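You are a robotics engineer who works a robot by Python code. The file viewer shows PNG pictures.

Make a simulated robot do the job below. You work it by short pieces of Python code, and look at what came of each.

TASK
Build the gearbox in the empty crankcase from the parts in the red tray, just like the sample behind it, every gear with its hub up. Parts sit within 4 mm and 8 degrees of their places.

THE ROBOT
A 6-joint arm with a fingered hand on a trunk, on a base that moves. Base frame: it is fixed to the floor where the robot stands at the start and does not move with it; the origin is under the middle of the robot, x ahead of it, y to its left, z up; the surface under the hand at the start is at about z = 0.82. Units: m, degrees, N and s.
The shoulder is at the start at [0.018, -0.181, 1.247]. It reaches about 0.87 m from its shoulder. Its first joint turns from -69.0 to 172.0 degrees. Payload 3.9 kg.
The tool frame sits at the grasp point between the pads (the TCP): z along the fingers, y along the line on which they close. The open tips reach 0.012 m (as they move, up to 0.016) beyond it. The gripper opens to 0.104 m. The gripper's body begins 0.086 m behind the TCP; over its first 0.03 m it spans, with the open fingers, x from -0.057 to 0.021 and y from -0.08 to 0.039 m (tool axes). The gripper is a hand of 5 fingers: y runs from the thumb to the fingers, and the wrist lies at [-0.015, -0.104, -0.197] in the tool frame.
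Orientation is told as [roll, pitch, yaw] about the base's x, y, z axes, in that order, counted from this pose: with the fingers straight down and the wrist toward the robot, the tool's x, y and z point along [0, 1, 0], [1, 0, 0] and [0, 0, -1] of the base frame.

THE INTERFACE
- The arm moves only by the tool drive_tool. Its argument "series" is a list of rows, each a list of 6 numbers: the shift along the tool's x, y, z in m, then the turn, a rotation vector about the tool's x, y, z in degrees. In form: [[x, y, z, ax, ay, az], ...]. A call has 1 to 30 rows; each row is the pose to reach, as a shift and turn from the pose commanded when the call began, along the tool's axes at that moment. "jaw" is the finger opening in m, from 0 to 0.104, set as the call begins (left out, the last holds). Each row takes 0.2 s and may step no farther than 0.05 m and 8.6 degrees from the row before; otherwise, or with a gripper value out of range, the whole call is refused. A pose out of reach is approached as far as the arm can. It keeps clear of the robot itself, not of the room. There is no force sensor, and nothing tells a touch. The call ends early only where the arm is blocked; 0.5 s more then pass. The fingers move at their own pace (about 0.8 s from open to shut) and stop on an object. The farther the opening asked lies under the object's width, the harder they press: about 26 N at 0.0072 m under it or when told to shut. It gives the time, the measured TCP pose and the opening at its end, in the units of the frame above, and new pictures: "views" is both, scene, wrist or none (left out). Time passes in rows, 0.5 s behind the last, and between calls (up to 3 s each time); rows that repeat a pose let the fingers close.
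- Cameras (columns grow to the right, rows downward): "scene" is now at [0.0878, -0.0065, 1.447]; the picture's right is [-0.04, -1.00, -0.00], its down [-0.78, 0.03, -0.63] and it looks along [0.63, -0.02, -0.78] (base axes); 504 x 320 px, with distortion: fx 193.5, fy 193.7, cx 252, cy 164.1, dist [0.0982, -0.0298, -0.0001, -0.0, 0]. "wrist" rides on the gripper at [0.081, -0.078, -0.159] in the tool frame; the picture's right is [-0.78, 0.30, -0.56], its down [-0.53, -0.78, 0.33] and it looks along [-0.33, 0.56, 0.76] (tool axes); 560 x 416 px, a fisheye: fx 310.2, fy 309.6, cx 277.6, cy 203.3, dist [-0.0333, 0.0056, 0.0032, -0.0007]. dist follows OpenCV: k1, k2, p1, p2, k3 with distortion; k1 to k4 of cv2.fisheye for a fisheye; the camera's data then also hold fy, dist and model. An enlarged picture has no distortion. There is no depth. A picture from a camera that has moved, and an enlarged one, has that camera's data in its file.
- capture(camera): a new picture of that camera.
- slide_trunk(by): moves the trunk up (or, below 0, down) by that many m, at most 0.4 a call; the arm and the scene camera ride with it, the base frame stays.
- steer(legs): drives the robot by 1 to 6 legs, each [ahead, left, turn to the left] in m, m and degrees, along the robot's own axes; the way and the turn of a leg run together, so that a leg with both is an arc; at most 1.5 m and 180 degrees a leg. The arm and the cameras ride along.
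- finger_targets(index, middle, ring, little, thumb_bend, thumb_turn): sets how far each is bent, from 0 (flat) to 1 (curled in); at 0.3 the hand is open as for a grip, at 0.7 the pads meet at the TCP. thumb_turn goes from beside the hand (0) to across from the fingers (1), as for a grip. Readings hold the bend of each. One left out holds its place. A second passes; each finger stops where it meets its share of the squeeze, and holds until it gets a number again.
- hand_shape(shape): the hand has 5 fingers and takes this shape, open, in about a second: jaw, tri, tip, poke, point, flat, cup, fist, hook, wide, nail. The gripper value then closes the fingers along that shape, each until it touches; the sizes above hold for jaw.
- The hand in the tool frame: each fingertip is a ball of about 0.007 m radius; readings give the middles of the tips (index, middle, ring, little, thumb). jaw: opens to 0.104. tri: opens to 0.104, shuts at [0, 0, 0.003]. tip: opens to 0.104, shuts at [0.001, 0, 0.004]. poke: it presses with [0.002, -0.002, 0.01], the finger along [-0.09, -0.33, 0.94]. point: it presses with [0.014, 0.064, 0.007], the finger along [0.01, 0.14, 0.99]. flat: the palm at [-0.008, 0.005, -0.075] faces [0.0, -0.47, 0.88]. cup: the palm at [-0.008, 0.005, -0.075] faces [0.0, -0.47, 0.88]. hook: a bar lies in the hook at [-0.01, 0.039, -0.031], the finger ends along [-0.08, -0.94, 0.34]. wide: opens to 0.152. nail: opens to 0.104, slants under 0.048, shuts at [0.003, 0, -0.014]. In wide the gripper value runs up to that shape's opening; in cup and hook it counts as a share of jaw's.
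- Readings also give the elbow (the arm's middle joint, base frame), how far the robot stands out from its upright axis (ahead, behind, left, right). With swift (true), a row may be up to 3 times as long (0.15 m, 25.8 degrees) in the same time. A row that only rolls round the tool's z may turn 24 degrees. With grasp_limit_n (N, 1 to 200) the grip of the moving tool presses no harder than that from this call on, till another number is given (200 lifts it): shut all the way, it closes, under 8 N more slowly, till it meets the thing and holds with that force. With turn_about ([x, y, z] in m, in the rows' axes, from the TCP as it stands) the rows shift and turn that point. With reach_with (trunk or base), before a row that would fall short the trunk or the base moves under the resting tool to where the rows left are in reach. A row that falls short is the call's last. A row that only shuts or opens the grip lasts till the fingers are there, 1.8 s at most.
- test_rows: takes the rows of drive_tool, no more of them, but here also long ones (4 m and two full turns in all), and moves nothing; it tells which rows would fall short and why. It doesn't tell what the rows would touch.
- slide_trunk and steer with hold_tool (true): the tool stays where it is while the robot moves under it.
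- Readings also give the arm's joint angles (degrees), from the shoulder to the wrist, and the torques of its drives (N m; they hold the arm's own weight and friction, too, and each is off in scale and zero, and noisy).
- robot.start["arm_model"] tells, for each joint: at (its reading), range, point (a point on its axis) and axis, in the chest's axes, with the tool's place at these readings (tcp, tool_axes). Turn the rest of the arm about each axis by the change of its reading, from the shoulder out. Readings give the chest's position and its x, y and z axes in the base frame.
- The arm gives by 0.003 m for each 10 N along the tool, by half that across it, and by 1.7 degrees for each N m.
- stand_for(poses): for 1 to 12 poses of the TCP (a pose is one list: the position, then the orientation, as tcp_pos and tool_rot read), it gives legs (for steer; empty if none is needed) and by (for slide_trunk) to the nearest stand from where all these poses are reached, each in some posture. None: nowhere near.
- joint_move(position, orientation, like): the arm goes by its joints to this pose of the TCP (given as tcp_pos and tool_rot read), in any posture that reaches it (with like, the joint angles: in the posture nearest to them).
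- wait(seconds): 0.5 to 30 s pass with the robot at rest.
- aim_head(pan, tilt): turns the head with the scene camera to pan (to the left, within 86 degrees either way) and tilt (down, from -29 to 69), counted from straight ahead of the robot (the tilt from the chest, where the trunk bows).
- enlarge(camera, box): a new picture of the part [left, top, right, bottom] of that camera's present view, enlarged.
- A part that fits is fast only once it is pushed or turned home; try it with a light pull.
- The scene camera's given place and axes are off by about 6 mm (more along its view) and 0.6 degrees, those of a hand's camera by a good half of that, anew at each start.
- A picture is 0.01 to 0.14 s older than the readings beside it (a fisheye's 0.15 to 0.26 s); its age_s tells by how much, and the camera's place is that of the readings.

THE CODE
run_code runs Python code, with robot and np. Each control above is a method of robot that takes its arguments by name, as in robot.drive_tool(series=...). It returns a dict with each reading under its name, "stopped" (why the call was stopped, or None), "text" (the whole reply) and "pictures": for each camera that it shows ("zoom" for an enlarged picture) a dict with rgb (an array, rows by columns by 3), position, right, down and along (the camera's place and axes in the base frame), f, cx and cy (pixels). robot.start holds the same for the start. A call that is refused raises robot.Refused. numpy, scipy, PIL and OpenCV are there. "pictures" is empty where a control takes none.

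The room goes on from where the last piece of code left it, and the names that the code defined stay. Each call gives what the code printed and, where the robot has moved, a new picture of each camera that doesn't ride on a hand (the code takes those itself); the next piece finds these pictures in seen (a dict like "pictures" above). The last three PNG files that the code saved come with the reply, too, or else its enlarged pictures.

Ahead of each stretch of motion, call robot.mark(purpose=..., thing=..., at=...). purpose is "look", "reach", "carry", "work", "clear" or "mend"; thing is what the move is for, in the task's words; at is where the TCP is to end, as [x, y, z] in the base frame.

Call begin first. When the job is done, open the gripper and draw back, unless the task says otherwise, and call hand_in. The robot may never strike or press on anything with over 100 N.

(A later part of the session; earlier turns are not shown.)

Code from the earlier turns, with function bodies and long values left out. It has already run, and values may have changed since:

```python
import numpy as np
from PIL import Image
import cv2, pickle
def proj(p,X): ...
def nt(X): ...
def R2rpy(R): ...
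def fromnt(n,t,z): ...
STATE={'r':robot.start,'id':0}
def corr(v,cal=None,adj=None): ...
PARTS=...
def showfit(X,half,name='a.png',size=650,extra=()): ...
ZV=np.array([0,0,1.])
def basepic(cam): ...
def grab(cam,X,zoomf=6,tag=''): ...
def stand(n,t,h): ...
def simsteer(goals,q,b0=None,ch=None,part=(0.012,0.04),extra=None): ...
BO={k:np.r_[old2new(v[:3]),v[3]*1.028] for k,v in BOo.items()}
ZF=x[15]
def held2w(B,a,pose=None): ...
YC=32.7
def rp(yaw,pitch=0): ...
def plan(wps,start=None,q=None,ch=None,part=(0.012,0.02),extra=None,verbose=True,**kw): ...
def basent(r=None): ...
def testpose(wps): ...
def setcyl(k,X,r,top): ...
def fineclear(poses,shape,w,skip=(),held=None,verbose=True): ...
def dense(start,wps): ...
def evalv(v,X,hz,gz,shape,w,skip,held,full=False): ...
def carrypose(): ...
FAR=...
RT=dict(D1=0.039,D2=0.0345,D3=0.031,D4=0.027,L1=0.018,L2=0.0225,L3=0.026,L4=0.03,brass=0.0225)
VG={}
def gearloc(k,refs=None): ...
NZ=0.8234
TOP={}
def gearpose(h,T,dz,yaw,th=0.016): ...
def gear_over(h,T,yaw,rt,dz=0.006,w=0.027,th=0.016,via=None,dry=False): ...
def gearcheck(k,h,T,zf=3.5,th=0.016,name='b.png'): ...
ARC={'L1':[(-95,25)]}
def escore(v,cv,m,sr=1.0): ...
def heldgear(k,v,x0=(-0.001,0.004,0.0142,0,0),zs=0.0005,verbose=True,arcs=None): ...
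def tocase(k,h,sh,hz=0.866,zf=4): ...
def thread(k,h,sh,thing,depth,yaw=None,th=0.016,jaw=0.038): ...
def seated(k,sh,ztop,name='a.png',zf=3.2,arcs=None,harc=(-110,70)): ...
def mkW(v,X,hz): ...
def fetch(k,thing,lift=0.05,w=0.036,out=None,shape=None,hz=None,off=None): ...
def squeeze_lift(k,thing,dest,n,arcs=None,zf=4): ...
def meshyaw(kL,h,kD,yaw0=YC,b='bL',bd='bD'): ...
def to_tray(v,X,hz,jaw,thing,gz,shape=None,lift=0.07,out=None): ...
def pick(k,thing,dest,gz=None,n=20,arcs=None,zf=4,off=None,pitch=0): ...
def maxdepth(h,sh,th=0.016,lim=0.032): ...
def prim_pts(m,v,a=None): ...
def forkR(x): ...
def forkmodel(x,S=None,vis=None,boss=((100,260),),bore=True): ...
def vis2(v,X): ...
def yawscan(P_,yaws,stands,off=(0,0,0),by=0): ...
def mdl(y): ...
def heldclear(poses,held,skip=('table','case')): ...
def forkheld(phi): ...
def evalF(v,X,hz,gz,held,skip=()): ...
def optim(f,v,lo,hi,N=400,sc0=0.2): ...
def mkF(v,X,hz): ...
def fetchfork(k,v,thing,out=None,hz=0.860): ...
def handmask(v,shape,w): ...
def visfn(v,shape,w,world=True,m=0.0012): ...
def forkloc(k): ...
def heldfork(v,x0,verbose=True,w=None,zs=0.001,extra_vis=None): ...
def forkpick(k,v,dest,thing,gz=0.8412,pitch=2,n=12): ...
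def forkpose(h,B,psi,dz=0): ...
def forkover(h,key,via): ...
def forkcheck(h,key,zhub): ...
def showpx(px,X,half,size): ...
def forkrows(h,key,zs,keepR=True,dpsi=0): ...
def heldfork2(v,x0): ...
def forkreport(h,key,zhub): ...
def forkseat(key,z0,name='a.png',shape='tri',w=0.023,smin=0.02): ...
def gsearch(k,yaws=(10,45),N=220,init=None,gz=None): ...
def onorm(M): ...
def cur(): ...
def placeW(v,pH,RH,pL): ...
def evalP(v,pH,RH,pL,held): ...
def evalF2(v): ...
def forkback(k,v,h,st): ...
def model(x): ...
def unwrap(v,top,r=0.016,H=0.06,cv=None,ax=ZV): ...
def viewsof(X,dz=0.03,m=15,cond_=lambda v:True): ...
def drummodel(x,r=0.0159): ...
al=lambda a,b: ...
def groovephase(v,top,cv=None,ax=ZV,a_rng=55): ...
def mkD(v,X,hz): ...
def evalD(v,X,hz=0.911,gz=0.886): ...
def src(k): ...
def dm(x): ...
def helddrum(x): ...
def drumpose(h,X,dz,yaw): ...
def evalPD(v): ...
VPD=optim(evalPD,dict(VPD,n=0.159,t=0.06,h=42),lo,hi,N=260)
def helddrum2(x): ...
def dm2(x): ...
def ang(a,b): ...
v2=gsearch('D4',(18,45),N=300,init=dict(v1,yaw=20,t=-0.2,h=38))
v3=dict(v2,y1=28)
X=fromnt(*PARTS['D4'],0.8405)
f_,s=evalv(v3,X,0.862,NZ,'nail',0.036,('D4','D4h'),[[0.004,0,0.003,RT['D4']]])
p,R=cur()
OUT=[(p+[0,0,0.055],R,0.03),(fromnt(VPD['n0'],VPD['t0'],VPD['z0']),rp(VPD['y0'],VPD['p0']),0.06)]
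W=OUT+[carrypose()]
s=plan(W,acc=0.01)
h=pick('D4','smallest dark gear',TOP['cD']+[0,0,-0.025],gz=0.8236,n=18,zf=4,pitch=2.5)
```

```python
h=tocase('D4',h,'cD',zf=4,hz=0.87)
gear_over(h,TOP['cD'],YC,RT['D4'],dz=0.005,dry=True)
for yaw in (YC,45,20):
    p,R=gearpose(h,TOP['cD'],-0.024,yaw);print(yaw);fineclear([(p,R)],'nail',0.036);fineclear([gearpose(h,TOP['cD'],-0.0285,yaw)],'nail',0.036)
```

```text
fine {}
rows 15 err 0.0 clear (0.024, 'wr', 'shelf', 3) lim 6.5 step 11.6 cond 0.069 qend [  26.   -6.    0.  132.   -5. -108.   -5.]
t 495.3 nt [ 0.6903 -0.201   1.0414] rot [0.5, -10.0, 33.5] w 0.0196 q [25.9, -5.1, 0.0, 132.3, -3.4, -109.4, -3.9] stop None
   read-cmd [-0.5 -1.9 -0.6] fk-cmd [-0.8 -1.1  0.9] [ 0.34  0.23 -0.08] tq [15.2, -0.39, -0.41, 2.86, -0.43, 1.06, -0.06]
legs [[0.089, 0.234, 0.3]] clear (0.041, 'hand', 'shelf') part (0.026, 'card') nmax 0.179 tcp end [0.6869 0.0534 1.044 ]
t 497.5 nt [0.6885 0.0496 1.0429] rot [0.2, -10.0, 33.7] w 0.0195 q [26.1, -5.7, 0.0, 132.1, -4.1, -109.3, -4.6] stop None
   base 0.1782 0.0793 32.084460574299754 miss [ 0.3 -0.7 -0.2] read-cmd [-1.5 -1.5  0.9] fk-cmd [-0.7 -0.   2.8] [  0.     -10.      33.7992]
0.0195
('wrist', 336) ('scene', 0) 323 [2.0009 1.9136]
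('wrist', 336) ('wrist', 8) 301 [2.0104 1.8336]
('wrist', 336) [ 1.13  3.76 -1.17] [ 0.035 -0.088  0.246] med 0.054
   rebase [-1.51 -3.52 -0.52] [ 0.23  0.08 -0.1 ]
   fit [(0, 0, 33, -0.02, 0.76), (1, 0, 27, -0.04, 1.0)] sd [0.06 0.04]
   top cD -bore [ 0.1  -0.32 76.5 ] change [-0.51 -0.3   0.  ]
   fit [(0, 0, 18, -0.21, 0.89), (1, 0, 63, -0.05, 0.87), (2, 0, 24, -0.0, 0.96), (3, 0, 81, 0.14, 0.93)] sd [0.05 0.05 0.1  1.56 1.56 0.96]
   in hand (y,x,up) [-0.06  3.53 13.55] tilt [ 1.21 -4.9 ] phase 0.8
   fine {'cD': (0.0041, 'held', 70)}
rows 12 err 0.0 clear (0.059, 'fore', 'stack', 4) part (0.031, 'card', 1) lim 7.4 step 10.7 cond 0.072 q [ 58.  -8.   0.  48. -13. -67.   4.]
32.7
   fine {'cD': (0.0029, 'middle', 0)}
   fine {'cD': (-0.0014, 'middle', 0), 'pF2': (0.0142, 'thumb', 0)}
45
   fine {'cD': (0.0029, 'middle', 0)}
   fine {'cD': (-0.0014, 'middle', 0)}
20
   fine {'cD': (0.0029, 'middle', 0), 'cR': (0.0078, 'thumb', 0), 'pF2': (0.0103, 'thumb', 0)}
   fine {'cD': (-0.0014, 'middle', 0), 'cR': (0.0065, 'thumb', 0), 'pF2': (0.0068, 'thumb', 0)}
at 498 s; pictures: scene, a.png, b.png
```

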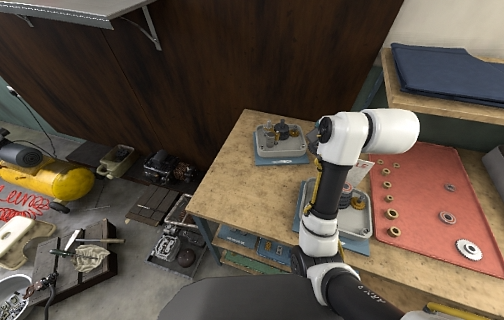

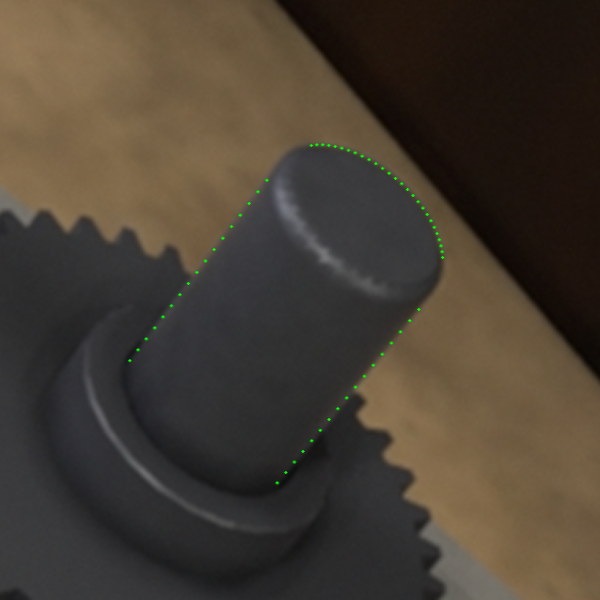

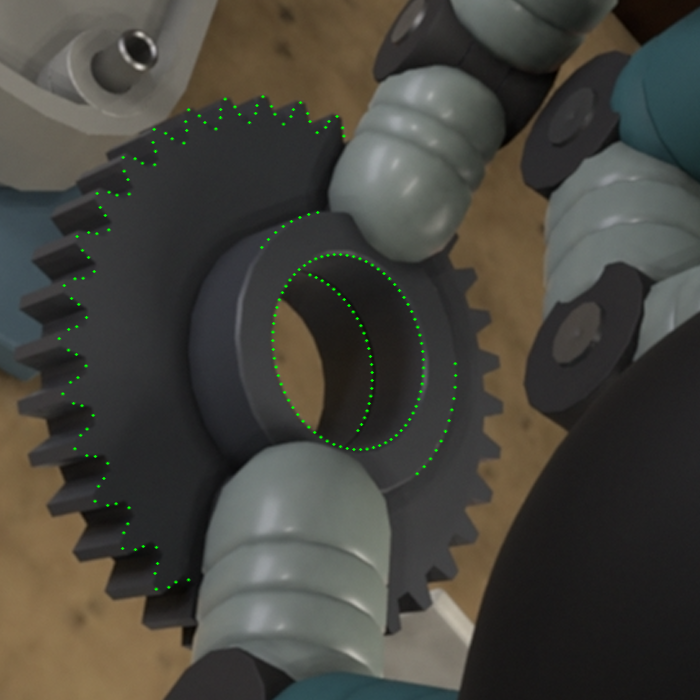

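```python
r=gear_over(h,TOP['cD'],YC,RT['D4'],dz=0.005);print(r['grip_width'])
h=gearcheck('D4',h,TOP['cD'],4)
```

```text
fine {'cD': (0.0041, 'held', 70)}
rows 12 err 0.0 clear (0.059, 'fore', 'stack', 4) part (0.031, 'card', 1) lim 7.4 step 10.7 cond 0.072 q [ 58.  -8.   0.  48. -13. -67.   4.]
rows 12 err 0.0 clear (0.059, 'fore', 'stack', 4) lim 7.4 step 10.7 cond 0.072 qend [ 58.  -8.   0.  48. -13. -67.   4.]
t 500.9 nt [0.907  0.1862 0.9504] rot [-4.7, -0.9, 32.8] w 0.0195 q [57.9, -8.7, 0.0, 48.9, -12.6, -67.6, 4.0] stop None
   read-cmd [-0.   0.7 -0.2] fk-cmd [-0.9  2.8  0.5] [-0.09  0.11  0.17] tq [26.65, -1.81, -0.54, 5.26, -1.35, 0.95, -0.04]
0.0195
('wrist', 338) ('scene', 0) 99 [-1.6929  2.1811]
('wrist', 338) ('wrist', 8) 169 [-1.8957  2.1532]
('wrist', 338) [-1.51  0.33 -0.75] [ 0.148 -0.154 -0.056] med 0.058
   rebase [-1.65  1.05 -0.71] [0.11 0.07 0.18]
   fit [(0, 0, 18, -0.06, 0.89), (1, 0, 52, 0.08, 0.85), (2, 0, 23, -0.08, 0.74), (3, 0, 82, 0.05, 0.8)] sd [0.06 0.05 0.11 1.68 1.6  1.1 ]
   in hand (y,x,up) [ 0.28  3.46 13.19] tilt [ 1.18 -5.67] phase 0.38
   bottom-top [-1.43  1.34  3.95] tilt [ 0.46 -0.77]
at 501 s; pictures: scene, b.png
```

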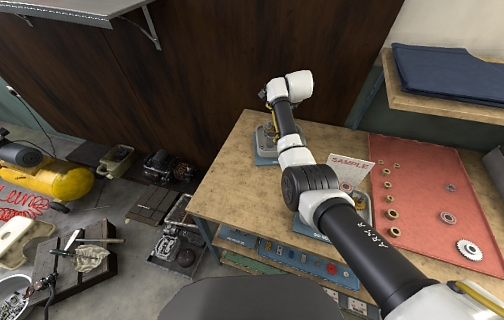

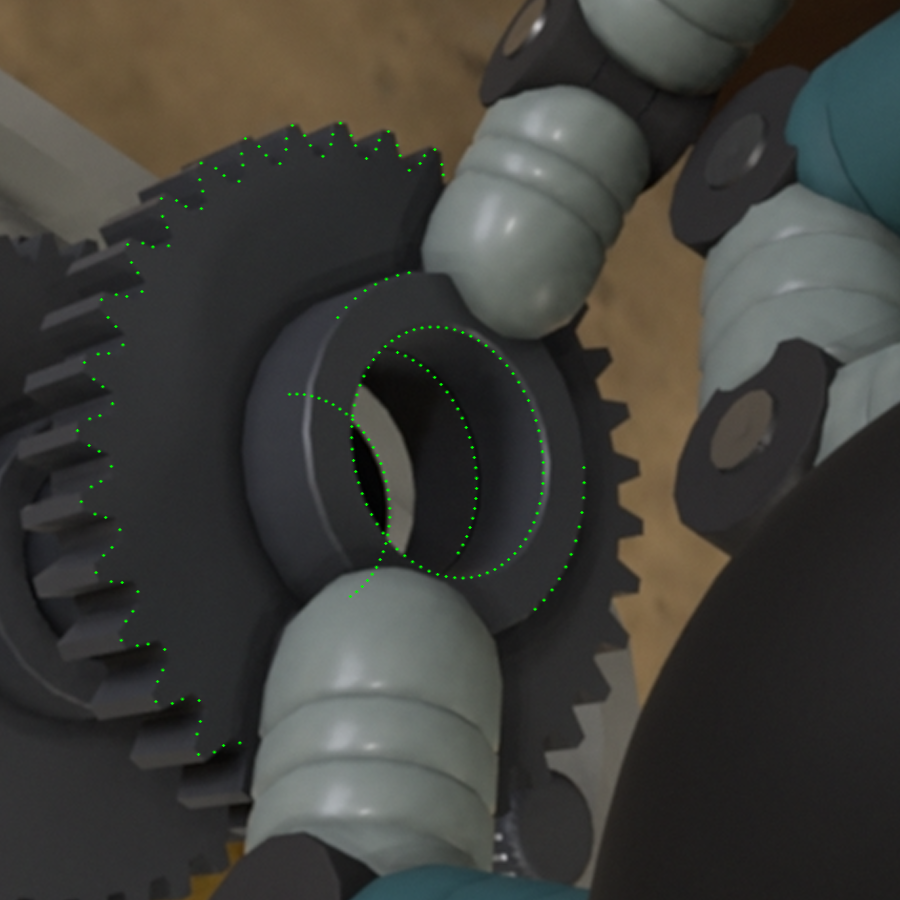

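```python
ok=thread('D4',h,'cD','smallest dark gear',maxdepth(h,'cD',lim=0.027))
if ok: x=seated('D4','cD',0.064,zf=3.5)
```

```text
depth 0.024000000000000004
rows 4 err 0.0 clear (0.087, 'elbow', 'stack', 3) lim 14.9 step 0.7 cond 0.079 qend [ 57.  -8.   0.  48. -12. -66.   4.]
t 502.7 nt [0.909  0.1847 0.9409] rot [-4.7, -1.1, 33.0] w 0.0195 q [57.6, -8.5, 0.0, 47.9, -12.4, -66.2, 4.1] stop None
   read-cmd [ 2.4 -0.1  1. ] fk-cmd [0.5 2.8 2.8] [-0.06  0.03  0.06] tq [27.21, -1.28, -0.54, 5.15, -1.4, 0.87, -0.05]
   torque change 1.24
rows 3 err 0.0 clear (0.078, 'hand', 'case', 2) lim 15.0 step 1.3 cond 0.075 qend [ 56.  -8.   0.  46. -12. -63.   4.]
t 503.7 nt [0.9084 0.1853 0.9218] rot [-4.8, -1.0, 32.9] w 0.0195 q [56.8, -8.3, 0.0, 45.8, -12.6, -63.4, 4.6] stop None
   read-cmd [ 1.7  0.4 -0.1] fk-cmd [1.  1.9 1.6] [-0.13  0.06 -0.01] tq [25.98, -1.32, -0.61, 5.41, -1.46, 0.83, -0.06]
   torque change 0.01
t 505.2 nt [0.9084 0.1857 0.9221] rot [-4.7, -1.1, 32.9] w 0.0369 q [56.9, -8.3, 0.0, 45.6, -12.6, -63.3, 4.6] stop None
   read-cmd [1.7 0.8 0.2] fk-cmd [1.  2.1 1.8] [-0.14  0.04  0.02] tq [25.54, -1.16, -0.48, 4.97, -1.2, 0.74, -0.07]
('wrist', 342) ('scene', 0) 73 [-0.1562 -0.9102]
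('wrist', 342) ('wrist', 8) 140 [-0.0377 -0.9933]
('wrist', 342) [ 0.87 -0.15 -0.45] [ 0.021  0.014 -0.003] med 0.056
   rebase [ 0.35 -0.21  0.95] [ 0.01 -0.02  0.01]
   fit [(0, 0, 32, -0.18, 0.91), (1, 0, 76, 0.09, 0.83)] sd [0.07 0.03 0.11 1.05]
   seated D4 xy [-0.04 -0.36] hub top above floor 63.85 phase 8.09
at 506 s; pictures: scene, a.png
```

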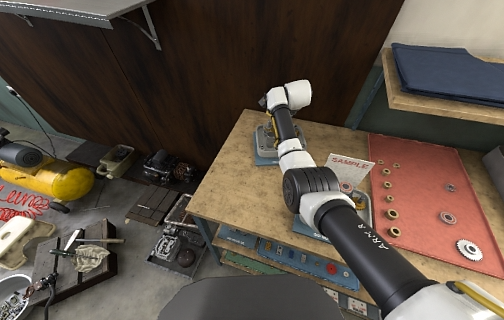

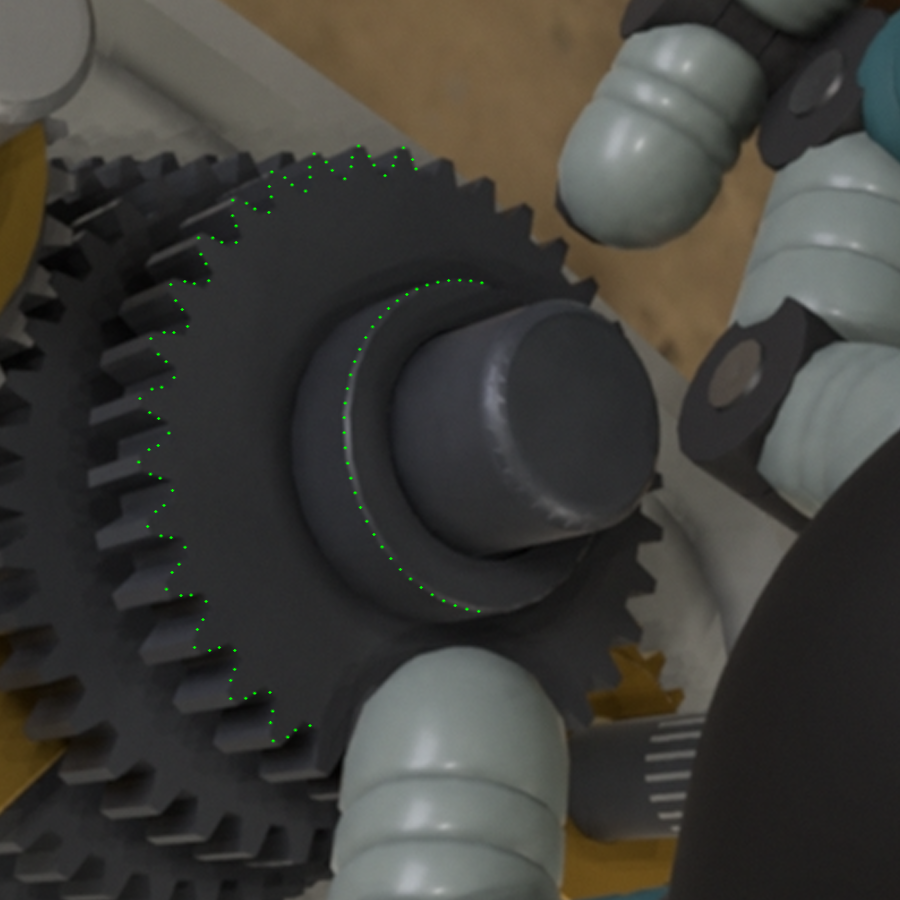

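```python
setcyl('pD4',BO['bD'],0.0271,ZF+0.056);setcyl('pD4h',BO['bD'],0.0135,ZF+0.064)
v1=gsearch('L4',(-10,45),N=300,init=VG['L3'])
print(nt(cur()[0]),basent())
```

```text
{'n': 0.153, 't': -0.08, 'h': 15.0, 'yaw': -10.0, 'n1': 0.707, 't1': -0.2, 'z1': 0.944, 'y1': 14.372, 'p1': 10.0, 't2': -0.432} 
   score 0.88 m 1.0 clear (0.041, 'hand', 'table', 9) lim 9.4 cond 0.072 q [  4.  22.   0. 106.   4. -74.  31.] fine {}
   fine {}
[0.9069 0.1849 0.9229] [ 0.1777  0.0807 32.0813]
at 506 s; pictures: none, as the robot has not moved
```

```python
VG['L4']['y1']=5.0
fetch('L4','largest light gear',lift=0.045,w=0.035)
x=gearloc('L4')
Image.fromarray(basepic('wrist')['rgb']).resize((1120,832)).save('b.png')
```

```text
fine {'cD': (0.0081, 'middle', 0), 'pD4h': (0.009, 'index', 0), 'pD4': (0.0108, 'thumb', 0)}
('OK', [26, -6, 0, 132, -5, -109, -5])
rows 11 err 0.0 clear (0.059, 'fore', 'stack', 4) lim 6.4 step 15.2 cond 0.069 qend [  26.   -6.    0.  132.   -5. -109.   -5.]
t 508.4 nt [0.6884 0.0548 1.0409] rot [-0.2, -9.9, 33.5] w 0.0355 q [26.6, -8.5, 0.0, 131.1, -7.5, -108.6, -6.8] stop None
   read-cmd [ 0.3  0.2 -1.1] fk-cmd [0.7 1.1 1.9] [-0.3  -0.22 -0.36] tq [15.42, -1.45, -0.43, 2.79, -0.48, 0.71, -0.08]
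legs [[-0.058, -0.149, -17.08]] clear (0.051, 'hand', 'shelf') part (0.025, 'card') nmax 0.177 tcp end [ 0.6336 -0.2498  1.0449]
t 510.5 nt [ 0.6346 -0.2517  1.0416] rot [-0.2, -9.9, 16.5] w 0.0355 q [26.6, -8.6, 0.0, 131.2, -7.6, -108.8, -6.9] stop None
   base 0.1525 -0.0806 15.18417617064622 miss [-0.3 -0.7  0.2] read-cmd [ 0.3 -0.4 -0.4] fk-cmd [0.1 1.  1.5] [ -0.     -10.      16.8984]
rows 10 err 0.0 clear (0.064, 'hand', 'table', 9) lim 7.7 step 7.8 cond 0.071 qend [  4.  24.   0. 109.   6. -78.  32.]
t 513.4 nt [ 0.6364 -0.4264  0.8465] rot [-0.3, 0.0, -10.5] w 0.0355 q [4.4, 23.7, 0.0, 109.4, 5.0, -79.1, 31.9] stop None
   read-cmd [ 0.8 -1.4  0.5] fk-cmd [-1.  -1.3  1.5] [-0.48 -0.02 -0.45] tq [11.99, 4.54, -0.57, 4.41, -1.5, 0.62, -0.11]
('scene', 0) 363 [ 1.1694 -1.2663]
('wrist', 0) 372 [ 1.3672 -1.6622]
('wrist', 89) 192 [ 2.0523 -1.7294]
('wrist', 110) 174 [ 1.3203 -1.5126]
('wrist', 346) [-1.38 -1.54 -1.03] [-0.286  0.54   0.206] med 0.14
   rebase [-0.03  0.56  1.25] [-0.41 -0.06 -0.5 ]
   fit [(0, 0, 27, 0.14, 0.48), (1, 0, 23, 0.24, 0.96), (2, 0, 70, -1.61, 0.36)] sd [0.02 0.03 0.02 0.02 0.02]
L4 [ 0.6359 -0.4214  0.8403] [0.0134 0.0078]
at 514 s; pictures: scene, a.png, b.png
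```

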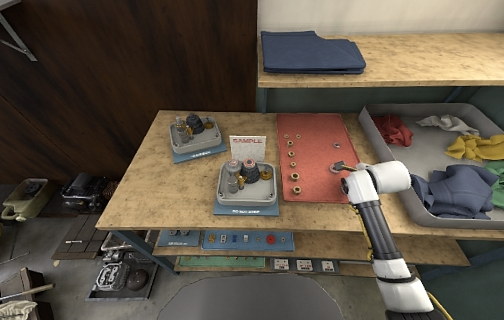

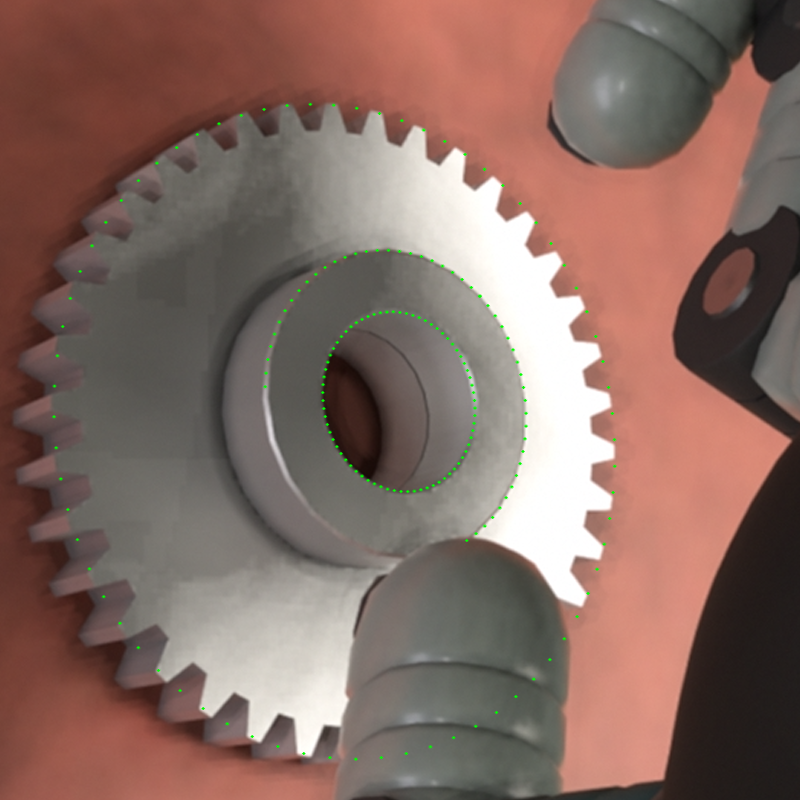

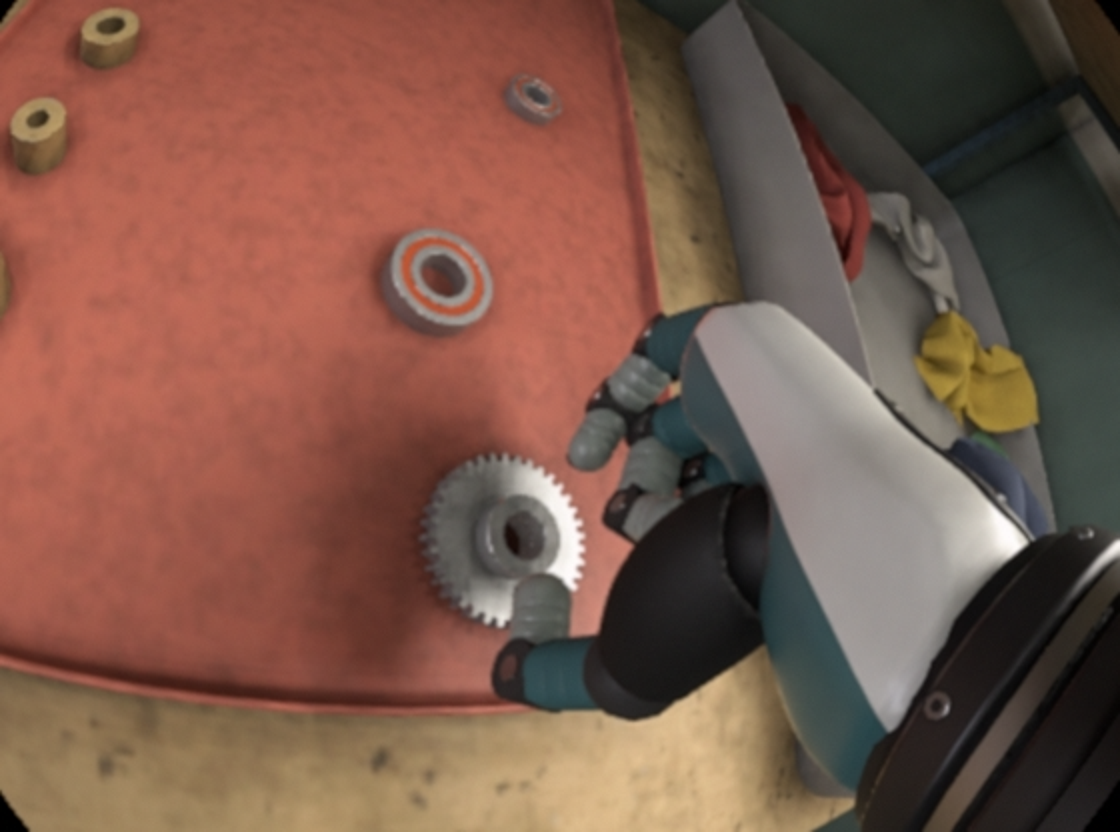

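```python
FAR['bigB2']=grab('wrist',fromnt(*PARTS['bigB'],0.834),6,'far');Image.fromarray(FAR['bigB2']['rgb']).resize((900,900)).save('c.png')
FAR['smallB3']=grab('wrist',fromnt(*PARTS['smallB'],0.832),6,'far')
w=grab('wrist',fromnt(0.58,-0.40,0.83),3,'rim');c=corr(w);im=cv2.resize(w['rgb'],(1120,1120),interpolation=cv2.INTER_CUBIC)
for n_ in (0.57,0.58,0.59):
    for t_ in np.arange(-0.46,-0.34,0.01):
        u=proj(c,fromnt(n_,t_,0.8248))*2+0.5;cv2.circle(im,(int(u[0]),int(u[1])),2,(0,255,0),-1)
    u=proj(c,fromnt(n_,-0.36,0.8248))*2;cv2.putText(im,str(n_),(int(u[0]),int(u[1])),0,0.7,(0,0,255),2)
Image.fromarray(im).save('a.png')
w=grab('scene',fromnt(0.58,-0.36,0.83),6,'rim');c=corr(w);im=cv2.resize(w['rgb'],None,fx=2,fy=2,interpolation=cv2.INTER_CUBIC)
for n_ in (0.57,0.58,0.59):
    for t_ in np.arange(-0.46,-0.30,0.01):
        u=proj(c,fromnt(n_,t_,0.8248))*2+0.5;cv2.circle(im,(int(u[0]),int(u[1])),2,(0,255,0),-1)
Image.fromarray(im).save('b.png')
```

```text
at 514 s; pictures: c.png, a.png, b.png
```

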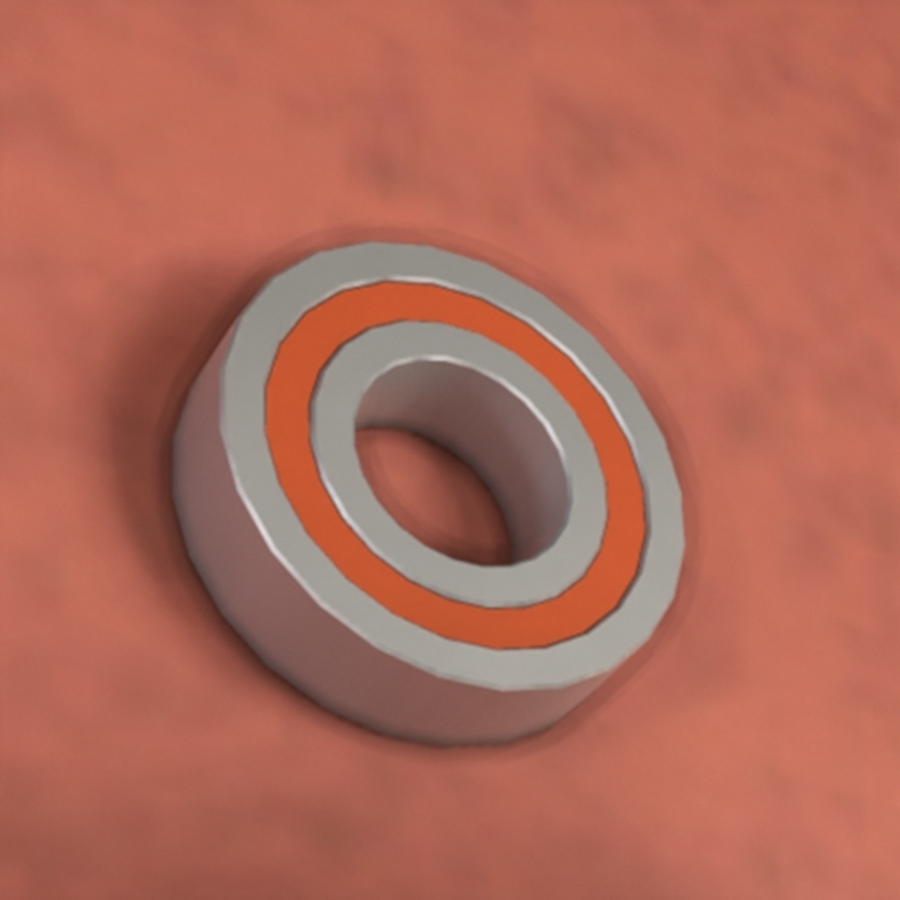

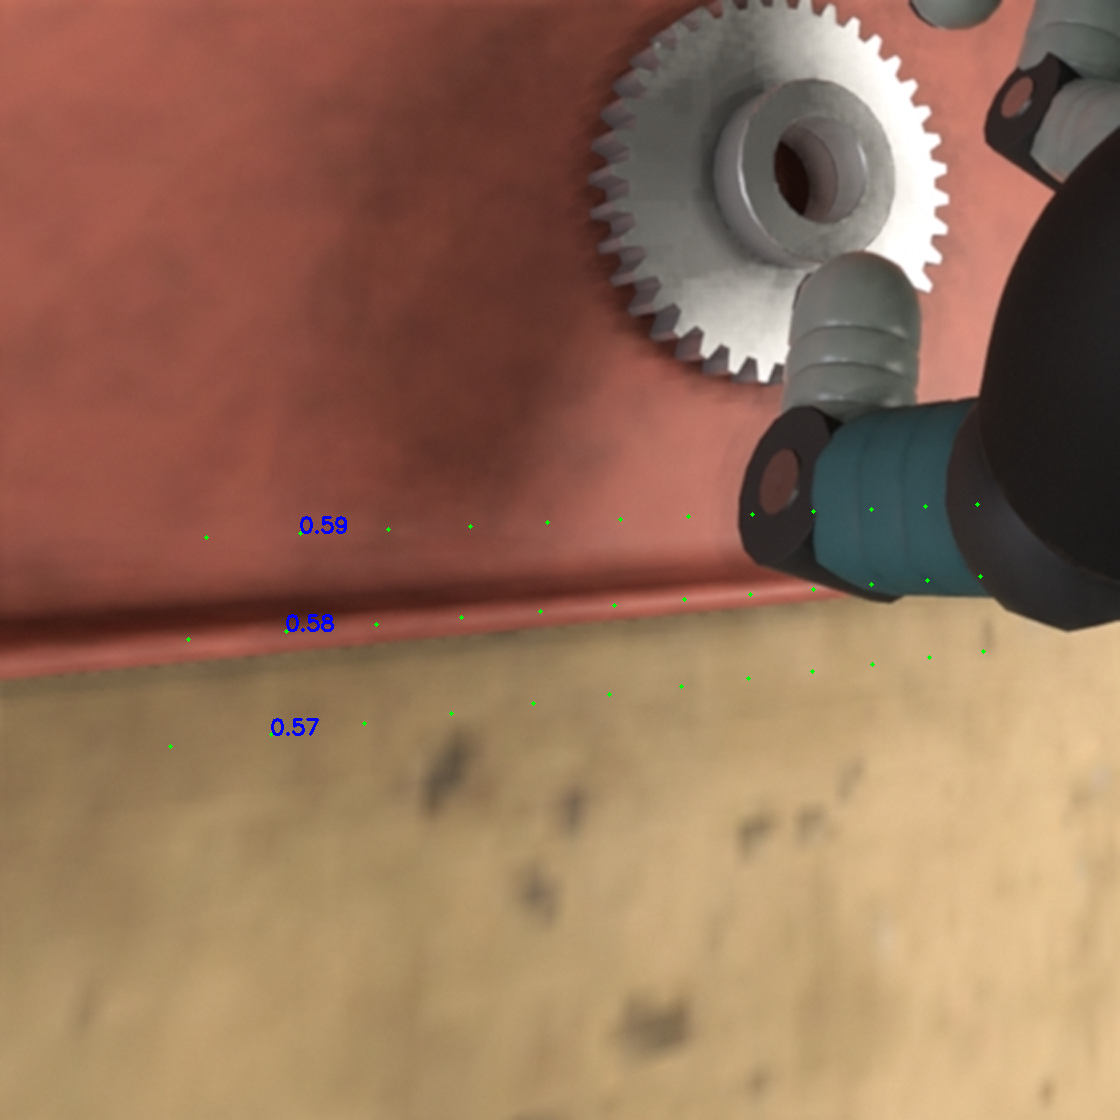

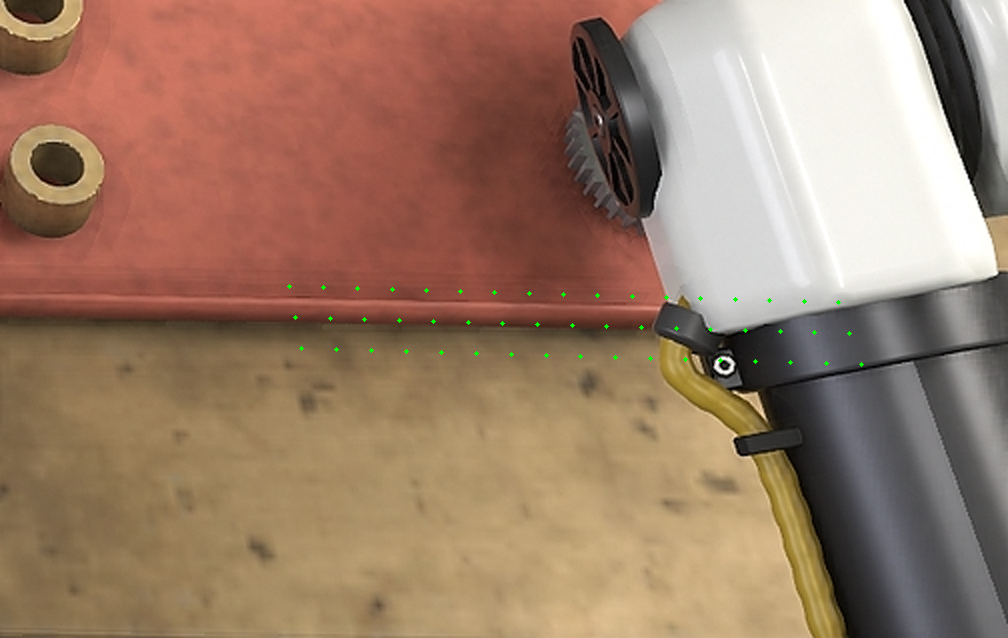

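```python
ARC['L4']=[(-128,34)]
h=pick('L4','largest light gear',TOP['cL']+[0,0,-0.025],gz=0.8236,n=19,zf=4,pitch=2.0)
```

```text
rows 4 err 0.0 clear (0.042, 'hand', 'table', 3) lim 35.3 step 2.8 cond 0.107 qend [  2.  23.   0. 106.   3. -72.  32.]
t 514.9 nt [ 0.6356 -0.4256  0.8249] rot [0.0, -1.9, -9.9] w 0.0355 q [2.2, 22.5, 0.0, 107.3, 3.0, -73.0, 32.0] stop None
   read-cmd [-0.1 -0.6  1.3] fk-cmd [-0.7 -0.6  3.7] [-0.14 -0.04  0.06] tq [10.11, 3.98, -0.66, 3.43, -1.15, 0.52, -0.14]
t 515.8 nt [ 0.6356 -0.4256  0.8244] rot [0.0, -1.8, -9.9] w 0.0239 q [2.2, 22.4, 0.0, 107.2, 3.0, -72.9, 32.0] stop None
   read-cmd [-0.1 -0.6  0.8] fk-cmd [-0.9 -0.   2.8] [-0.04 -0.02  0.06] tq [9.89, 4.36, -0.52, 3.87, -1.33, 0.51, -0.12]
   tips [[0.0025, 0.0182, -0.0139], [-0.0091, -0.0036, -0.0473], [0.0026, -0.0198, -0.0159]] [0.72, 0.93, 0.95, 0.96, 0.5, 1.0]
   squeezed 0.022 0.037 9.67
t 517.5 nt [ 0.6354 -0.427   0.8418] rot [0.1, -1.8, -10.0] w 0.0196 q [2.7, 24.0, 0.0, 109.7, 4.5, -75.9, 32.5] stop None
   read-cmd [-0.1 -2.  -1.8] fk-cmd [-0.  -1.4 -0. ] [-0.01  0.1   0.08] tq [12.75, 5.41, -0.63, 4.88, -1.53, 0.7, -0.12]
   lifted 0.0196 [[0.0019, 0.0172, -0.0115], [0.0034, -0.0191, -0.0145]] 12.52
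   fit [(0, 0, 17, 0.1, 0.88), (1, 0, 52, -0.34, 0.9), (2, 0, 25, -0.06, 1.0), (3, 0, 89, 0.1, 0.85)] sd [0.05 0.05 0.1  1.57 1.6  1.01]
   in hand (y,x,up) [-0.1   2.95 13.97] tilt [ 1.45 -0.36] phase 3.27
at 518 s; pictures: scene, a.png
```

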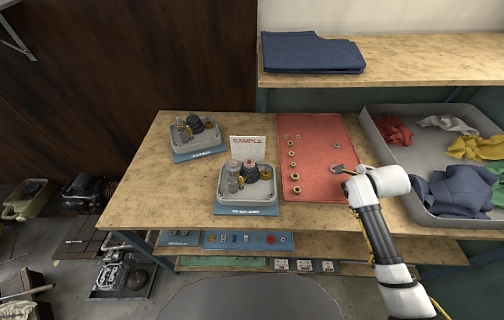

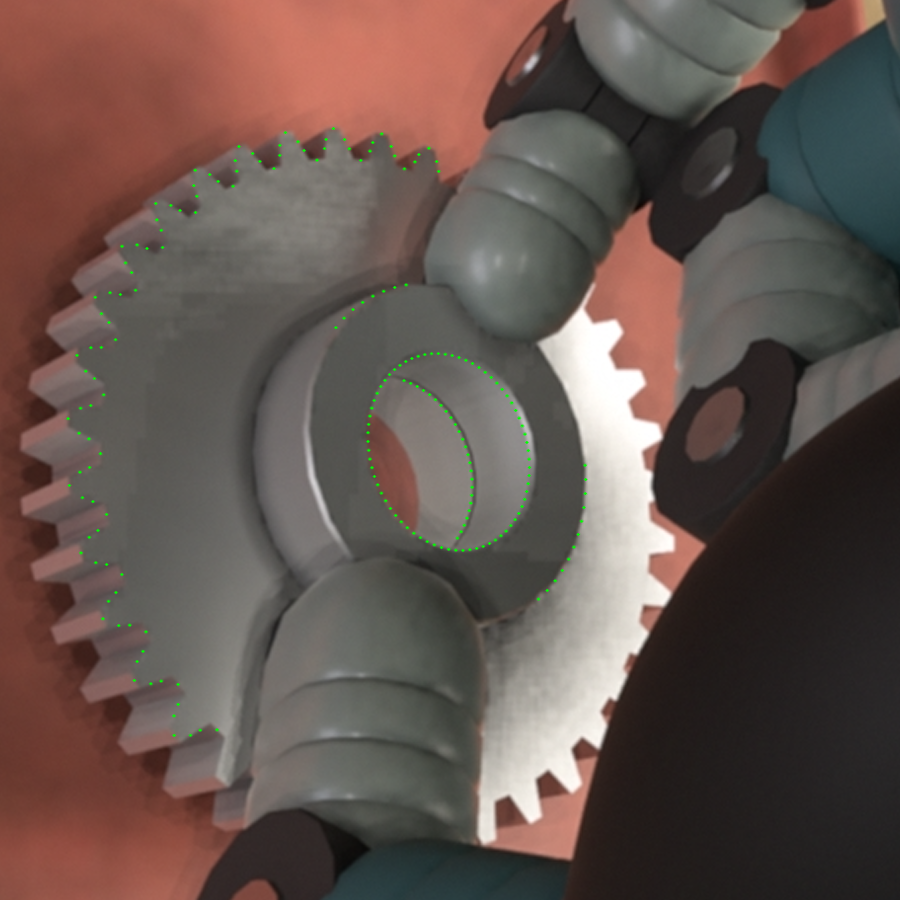

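```python
h=tocase('L4',h,'cL',zf=4,hz=0.87)
yaw=meshyaw('L4',h,'D4');print(yaw)
gear_over(h,TOP['cL'],yaw,RT['L4'],dz=0.005,dry=True)
for y_ in (yaw,yaw+9.73,yaw-9.73):
    print(y_);fineclear([gearpose(h,TOP['cL'],-0.024,y_)],'nail',0.037)
```

```text
fine {}
rows 10 err 0.0 clear (0.072, 'hand', 'table', 0) lim 6.3 step 7.5 cond 0.069 qend [  26.   -6.    0.  132.   -5. -109.   -5.]
t 521.1 nt [ 0.6336 -0.2558  1.0409] rot [0.4, -9.8, 17.0] w 0.0196 q [25.7, -5.7, 0.0, 132.2, -4.0, -109.3, -4.7] stop None
   read-cmd [-0.3 -1.7 -1.1] fk-cmd [-1.  -1.6 -0. ] [0.06 0.26 0.17] tq [15.36, -0.15, -0.5, 3.05, -0.35, 1.09, -0.09]
legs [[0.059, 0.151, 17.109]] clear (0.052, 'hand', 'shelf') part (0.025, 'card') nmax 0.178 tcp end [0.6857 0.0544 1.043 ]
t 523.2 nt [0.6893 0.0548 1.0406] rot [0.3, -9.8, 34.5] w 0.0196 q [25.8, -5.6, 0.0, 132.2, -3.9, -109.3, -4.6] stop None
   base 0.1776 0.0785 32.71235708103234 miss [-0.1 -1.6  0.4] read-cmd [ 1.1 -2.2 -1.4] fk-cmd [-0.  -1.8 -0.4] [  0.    -10.     34.423]
0.0196
('wrist', 354) ('scene', 0) 329 [2.3903 2.7563]
('wrist', 354) ('wrist', 8) 310 [2.3804 2.7973]
('wrist', 354) [0.76 3.5  0.47] [ 0.046 -0.281  0.053] med 0.061
   rebase [-0.69 -2.66 -1.97] [0.15 0.22 0.12]
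   fit [(0, 0, 33, 0.17, 0.94), (1, 0, 27, 0.07, 0.81)] sd [0.07 0.05]
   top cL -bore [-0.15  0.54 76.5 ] change [-0.08  0.29  0.  ]
   fit [(0, 0, 18, -0.13, 0.89), (1, 0, 72, -0.07, 0.94), (2, 0, 25, -0.07, 0.92), (3, 0, 83, 0.09, 0.92)] sd [0.05 0.05 0.09 1.58 1.55 0.9 ]
   in hand (y,x,up) [-0.12  2.6  13.86] tilt [ 0.99 -1.44] phase 4.6
31.64172907834845
   fine {'cL': (0.004, 'held', 72)}
rows 12 err 0.0 clear (0.076, 'fore', 'stack', 3) part (0.034, 'card', 0) lim 7.3 step 10.9 cond 0.072 q [ 58. -12.   0.  46. -15. -66.  10.]
31.64172907834845
   fine {'cL': (0.0022, 'middle', 0), 'pM': (0.0025, 'thumb', 0), 'cR': (0.0142, 'thumb', 0), 'cD': (0.0148, 'little', 0), 'pF2': (0.0148, 'thumb', 0)}
41.37172907834845
   fine {'cL': (0.0023, 'middle', 0), 'pM': (0.0028, 'thumb', 0), 'cR': (0.0074, 'thumb', 0), 'pF2': (0.01, 'thumb', 0)}
21.91172907834845
   fine {'cL': (0.0022, 'middle', 0), 'pM': (0.003, 'thumb', 0), 'cD': (0.0147, 'little', 0)}
at 524 s; pictures: scene, a.png, b.png
```

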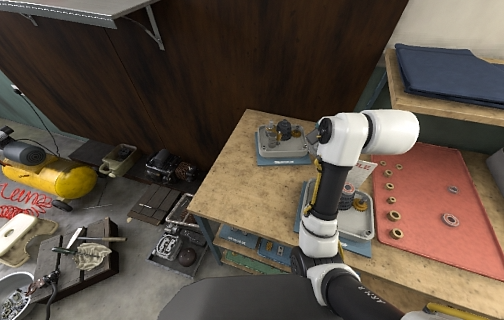

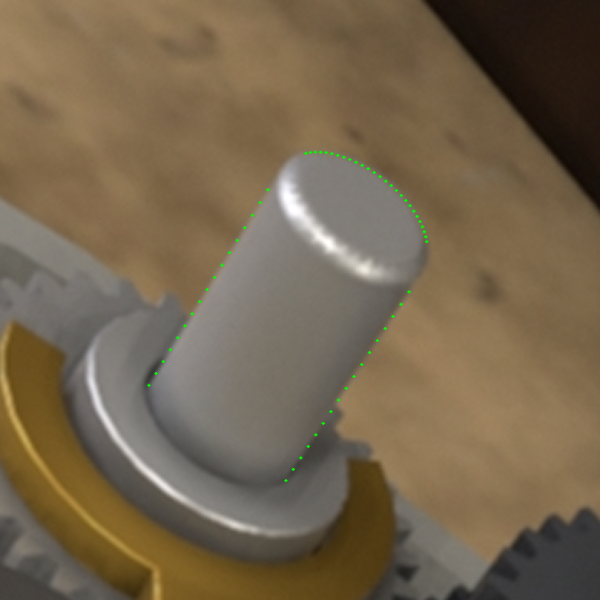

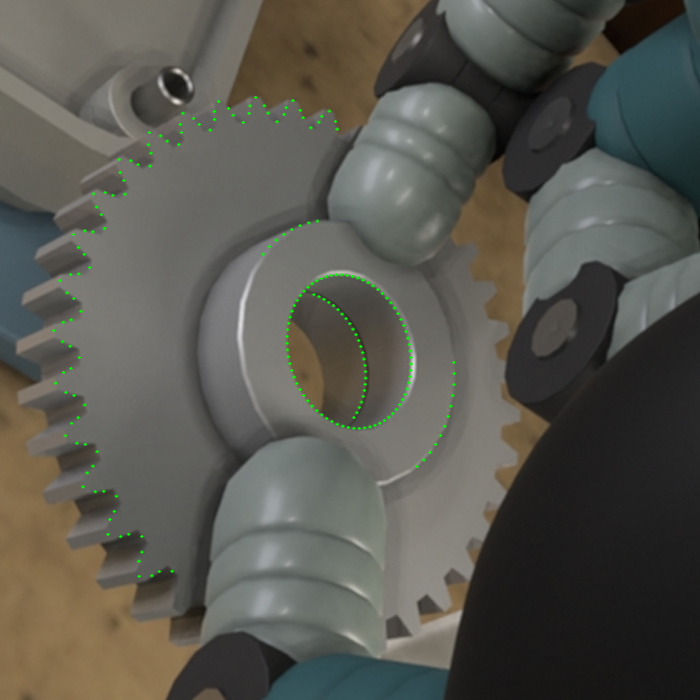

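```python
r=STATE['r'];print(STATE['id'],r.get('time'),nt(cur()[0]),R2rpy(cur()[1]),r['grip_width'],basent(),yaw,(h[:3]*1000).round(2))
hv=grab('wrist',held2w(h[:3],ZV)[0]-[0,0,0.004],4,'hand');h2=heldgear('L4',hv,x0=h[:5]);showfit(h2[:3],0.036,'a.png',600)
```

```text
354 None [0.6873 0.0547 1.04  ] [ 0.2475 -9.9034 34.5036] 0.0196 [ 0.1776  0.0785 32.7085] 31.64172907834845 [-0.12  2.6  13.86]
   fit [(0, 0, 18, -0.14, 0.89), (1, 0, 72, -0.07, 0.94), (2, 0, 25, -0.05, 0.92), (3, 0, 83, 0.12, 0.94)] sd [0.05 0.05 0.09 1.58 1.53 0.9 ]
   in hand (y,x,up) [-0.1   2.57 13.81] tilt [ 0.99 -1.41] phase 4.59
at 524 s; pictures: a.png
```

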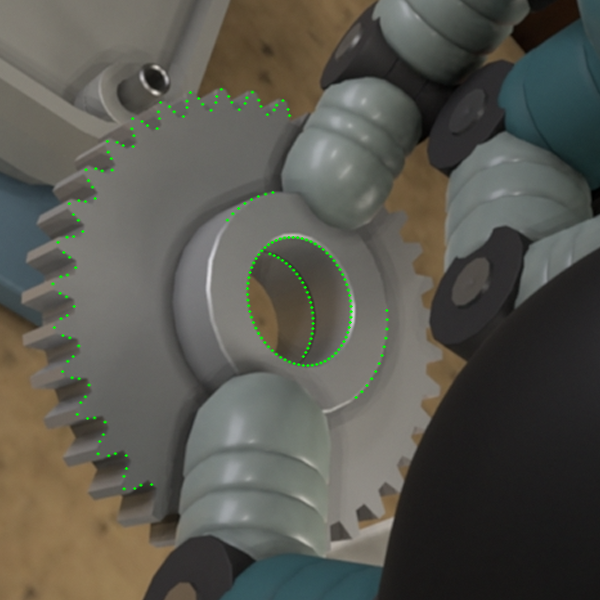

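```python
r=gear_over(h,TOP['cL'],yaw,RT['L4'],dz=0.005);print(r['grip_width'])
h=gearcheck('L4',h,TOP['cL'],4)
yaw=meshyaw('L4',h,'D4',yaw0=yaw);print(yaw,R2rpy(cur()[1]))
```

```text
fine {'cL': (0.004, 'held', 72)}
rows 12 err 0.0 clear (0.076, 'fore', 'stack', 3) part (0.034, 'card', 0) lim 7.3 step 10.9 cond 0.072 q [ 58. -12.   0.  46. -15. -66.  10.]
rows 12 err 0.0 clear (0.076, 'fore', 'stack', 3) lim 7.3 step 10.9 cond 0.072 qend [ 58. -12.   0.  46. -15. -66.  10.]
t 526.5 nt [0.8875 0.2377 0.9509] rot [-1.2, -0.9, 31.7] w 0.019 q [58.0, -12.6, 0.0, 47.9, -14.8, -67.3, 9.8] stop None
   read-cmd [ 1.  -0.1  0.9] fk-cmd [ 1.1 -0.4  2. ] [0.03 0.01 0.09] tq [26.63, -2.53, -0.41, 5.7, -1.3, 0.83, -0.1]
0.0195
('wrist', 356) ('scene', 0) 67 [-0.4609  1.5731]
('wrist', 356) ('wrist', 8) 148 [-0.6927  1.5442]
('wrist', 356) [-0.58  1.18 -0.33] [ 0.139 -0.135  0.03 ] med 0.081
   rebase [-1.1  -0.11 -0.66] [0.16 0.05 0.1 ]
   fit [(0, 0, 18, -0.16, 0.89), (1, 0, 63, 0.13, 0.89), (2, 0, 23, -1.8, 0.48), (3, 0, 77, 0.06, 0.84)] sd [0.05 0.05 0.11 1.79 1.71 1.13]
   in hand (y,x,up) [ 0.05  2.51 13.73] tilt [ 1.09 -2.05] phase 4.22
   bottom-top [-1.02  0.04  4.22] tilt [ 0.46 -0.63]
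32.02522151489706 [-1.2761 -1.0362 31.7548]
at 527 s; pictures: scene, b.png
```

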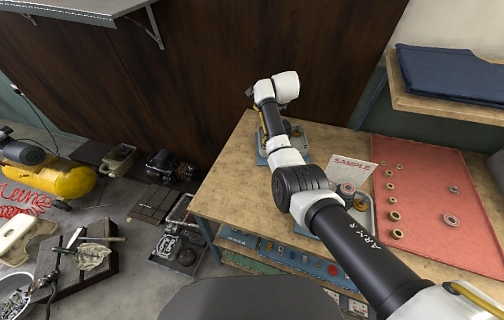

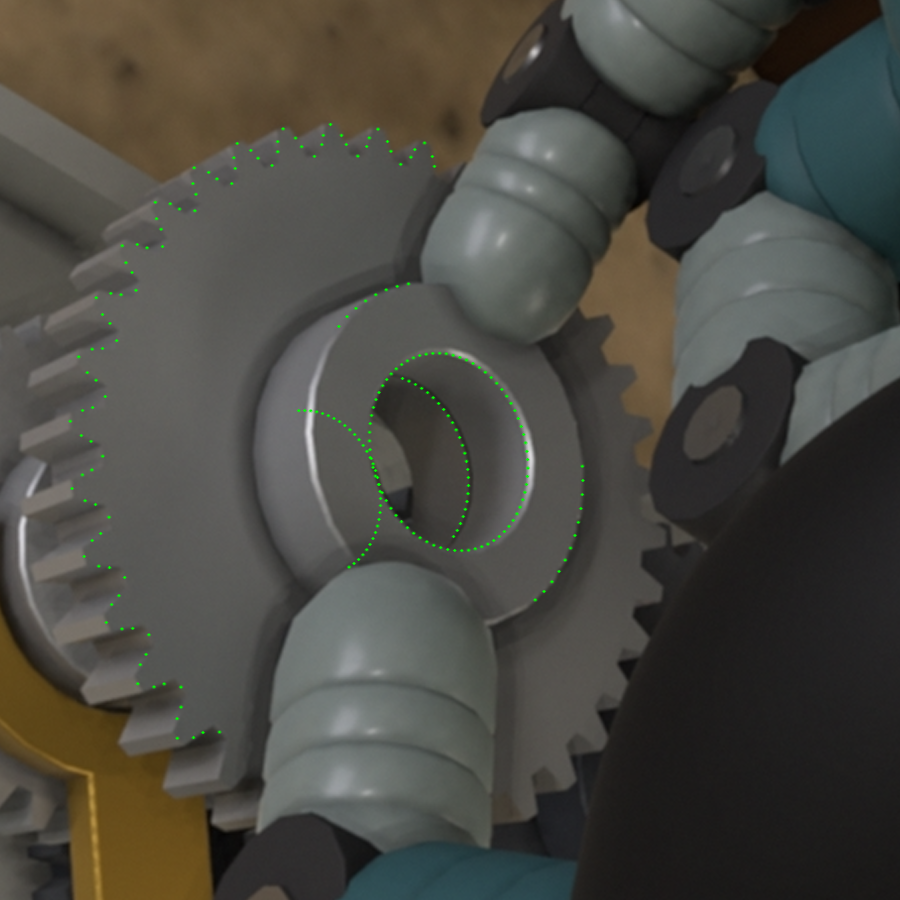

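```python
ok=thread('L4',h,'cL','largest light gear',maxdepth(h,'cL',lim=0.023),yaw)
if ok: x=seated('L4','cL',0.064,zf=3.5)
```

```text
depth 0.023000000000000003
rows 4 err 0.0 clear (0.095, 'hand', 'case', 3) lim 10.6 step 0.7 cond 0.077 qend [ 57. -12.   0.  47. -14. -65.  10.]
t 528.3 nt [0.8895 0.2376 0.9396] rot [-1.2, -0.9, 31.7] w 0.0195 q [58.0, -12.5, 0.0, 46.0, -14.9, -65.4, 10.3] stop None
   read-cmd [3.1 0.4 0.5] fk-cmd [2.5 1.4 3.2] [-0.06 -0.05 -0.31] tq [27.19, -2.45, -0.39, 5.82, -1.35, 0.87, -0.09]
   torque change 0.12
rows 3 err 0.0 clear (0.078, 'hand', 'case', 2) lim 10.8 step 1.1 cond 0.073 qend [ 57. -12.   0.  44. -15. -63.  10.]
t 529.6 nt [0.8896 0.2386 0.9217] rot [-1.2, -0.9, 31.7] w 0.0193 q [57.2, -12.3, 0.0, 44.2, -15.0, -62.9, 10.7] stop None
   read-cmd [ 3.   1.4 -0.4] fk-cmd [2.2 0.7 2.5] [-0.07  0.03 -0.26] tq [27.29, -2.3, -0.25, 5.55, -1.29, 0.98, -0.07]
   torque change 0.22
t 530.9 nt [0.8899 0.2391 0.9234] rot [-1.2, -1.0, 31.7] w 0.0376 q [57.3, -12.3, 0.0, 44.2, -15.0, -63.0, 10.7] stop None
   read-cmd [3.2 1.9 1.3] fk-cmd [2.2 0.7 3.7] [-0.08  0.01 -0.27] tq [25.19, -1.59, -0.54, 5.16, -1.24, 0.68, -0.11]
('wrist', 360) ('scene', 0) 62 [-0.2508 -2.0391]
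('wrist', 360) ('wrist', 8) 137 [ 0.2988 -1.8131]
('wrist', 360) [ 0.69 -1.22 -0.64] [-0.137  0.123  0.232] med 0.059
   rebase [0.41 0.22 1.35] [ 0.02 -0.04 -0.29]
   fit [(0, 0, 33, 0.07, 0.73), (1, 0, 71, -0.09, 0.79)] sd [0.07 0.03 0.12 1.02]
   seated L4 xy [0.15 0.55] hub top above floor 63.78 phase 2.63
at 531 s; pictures: scene, a.png
```

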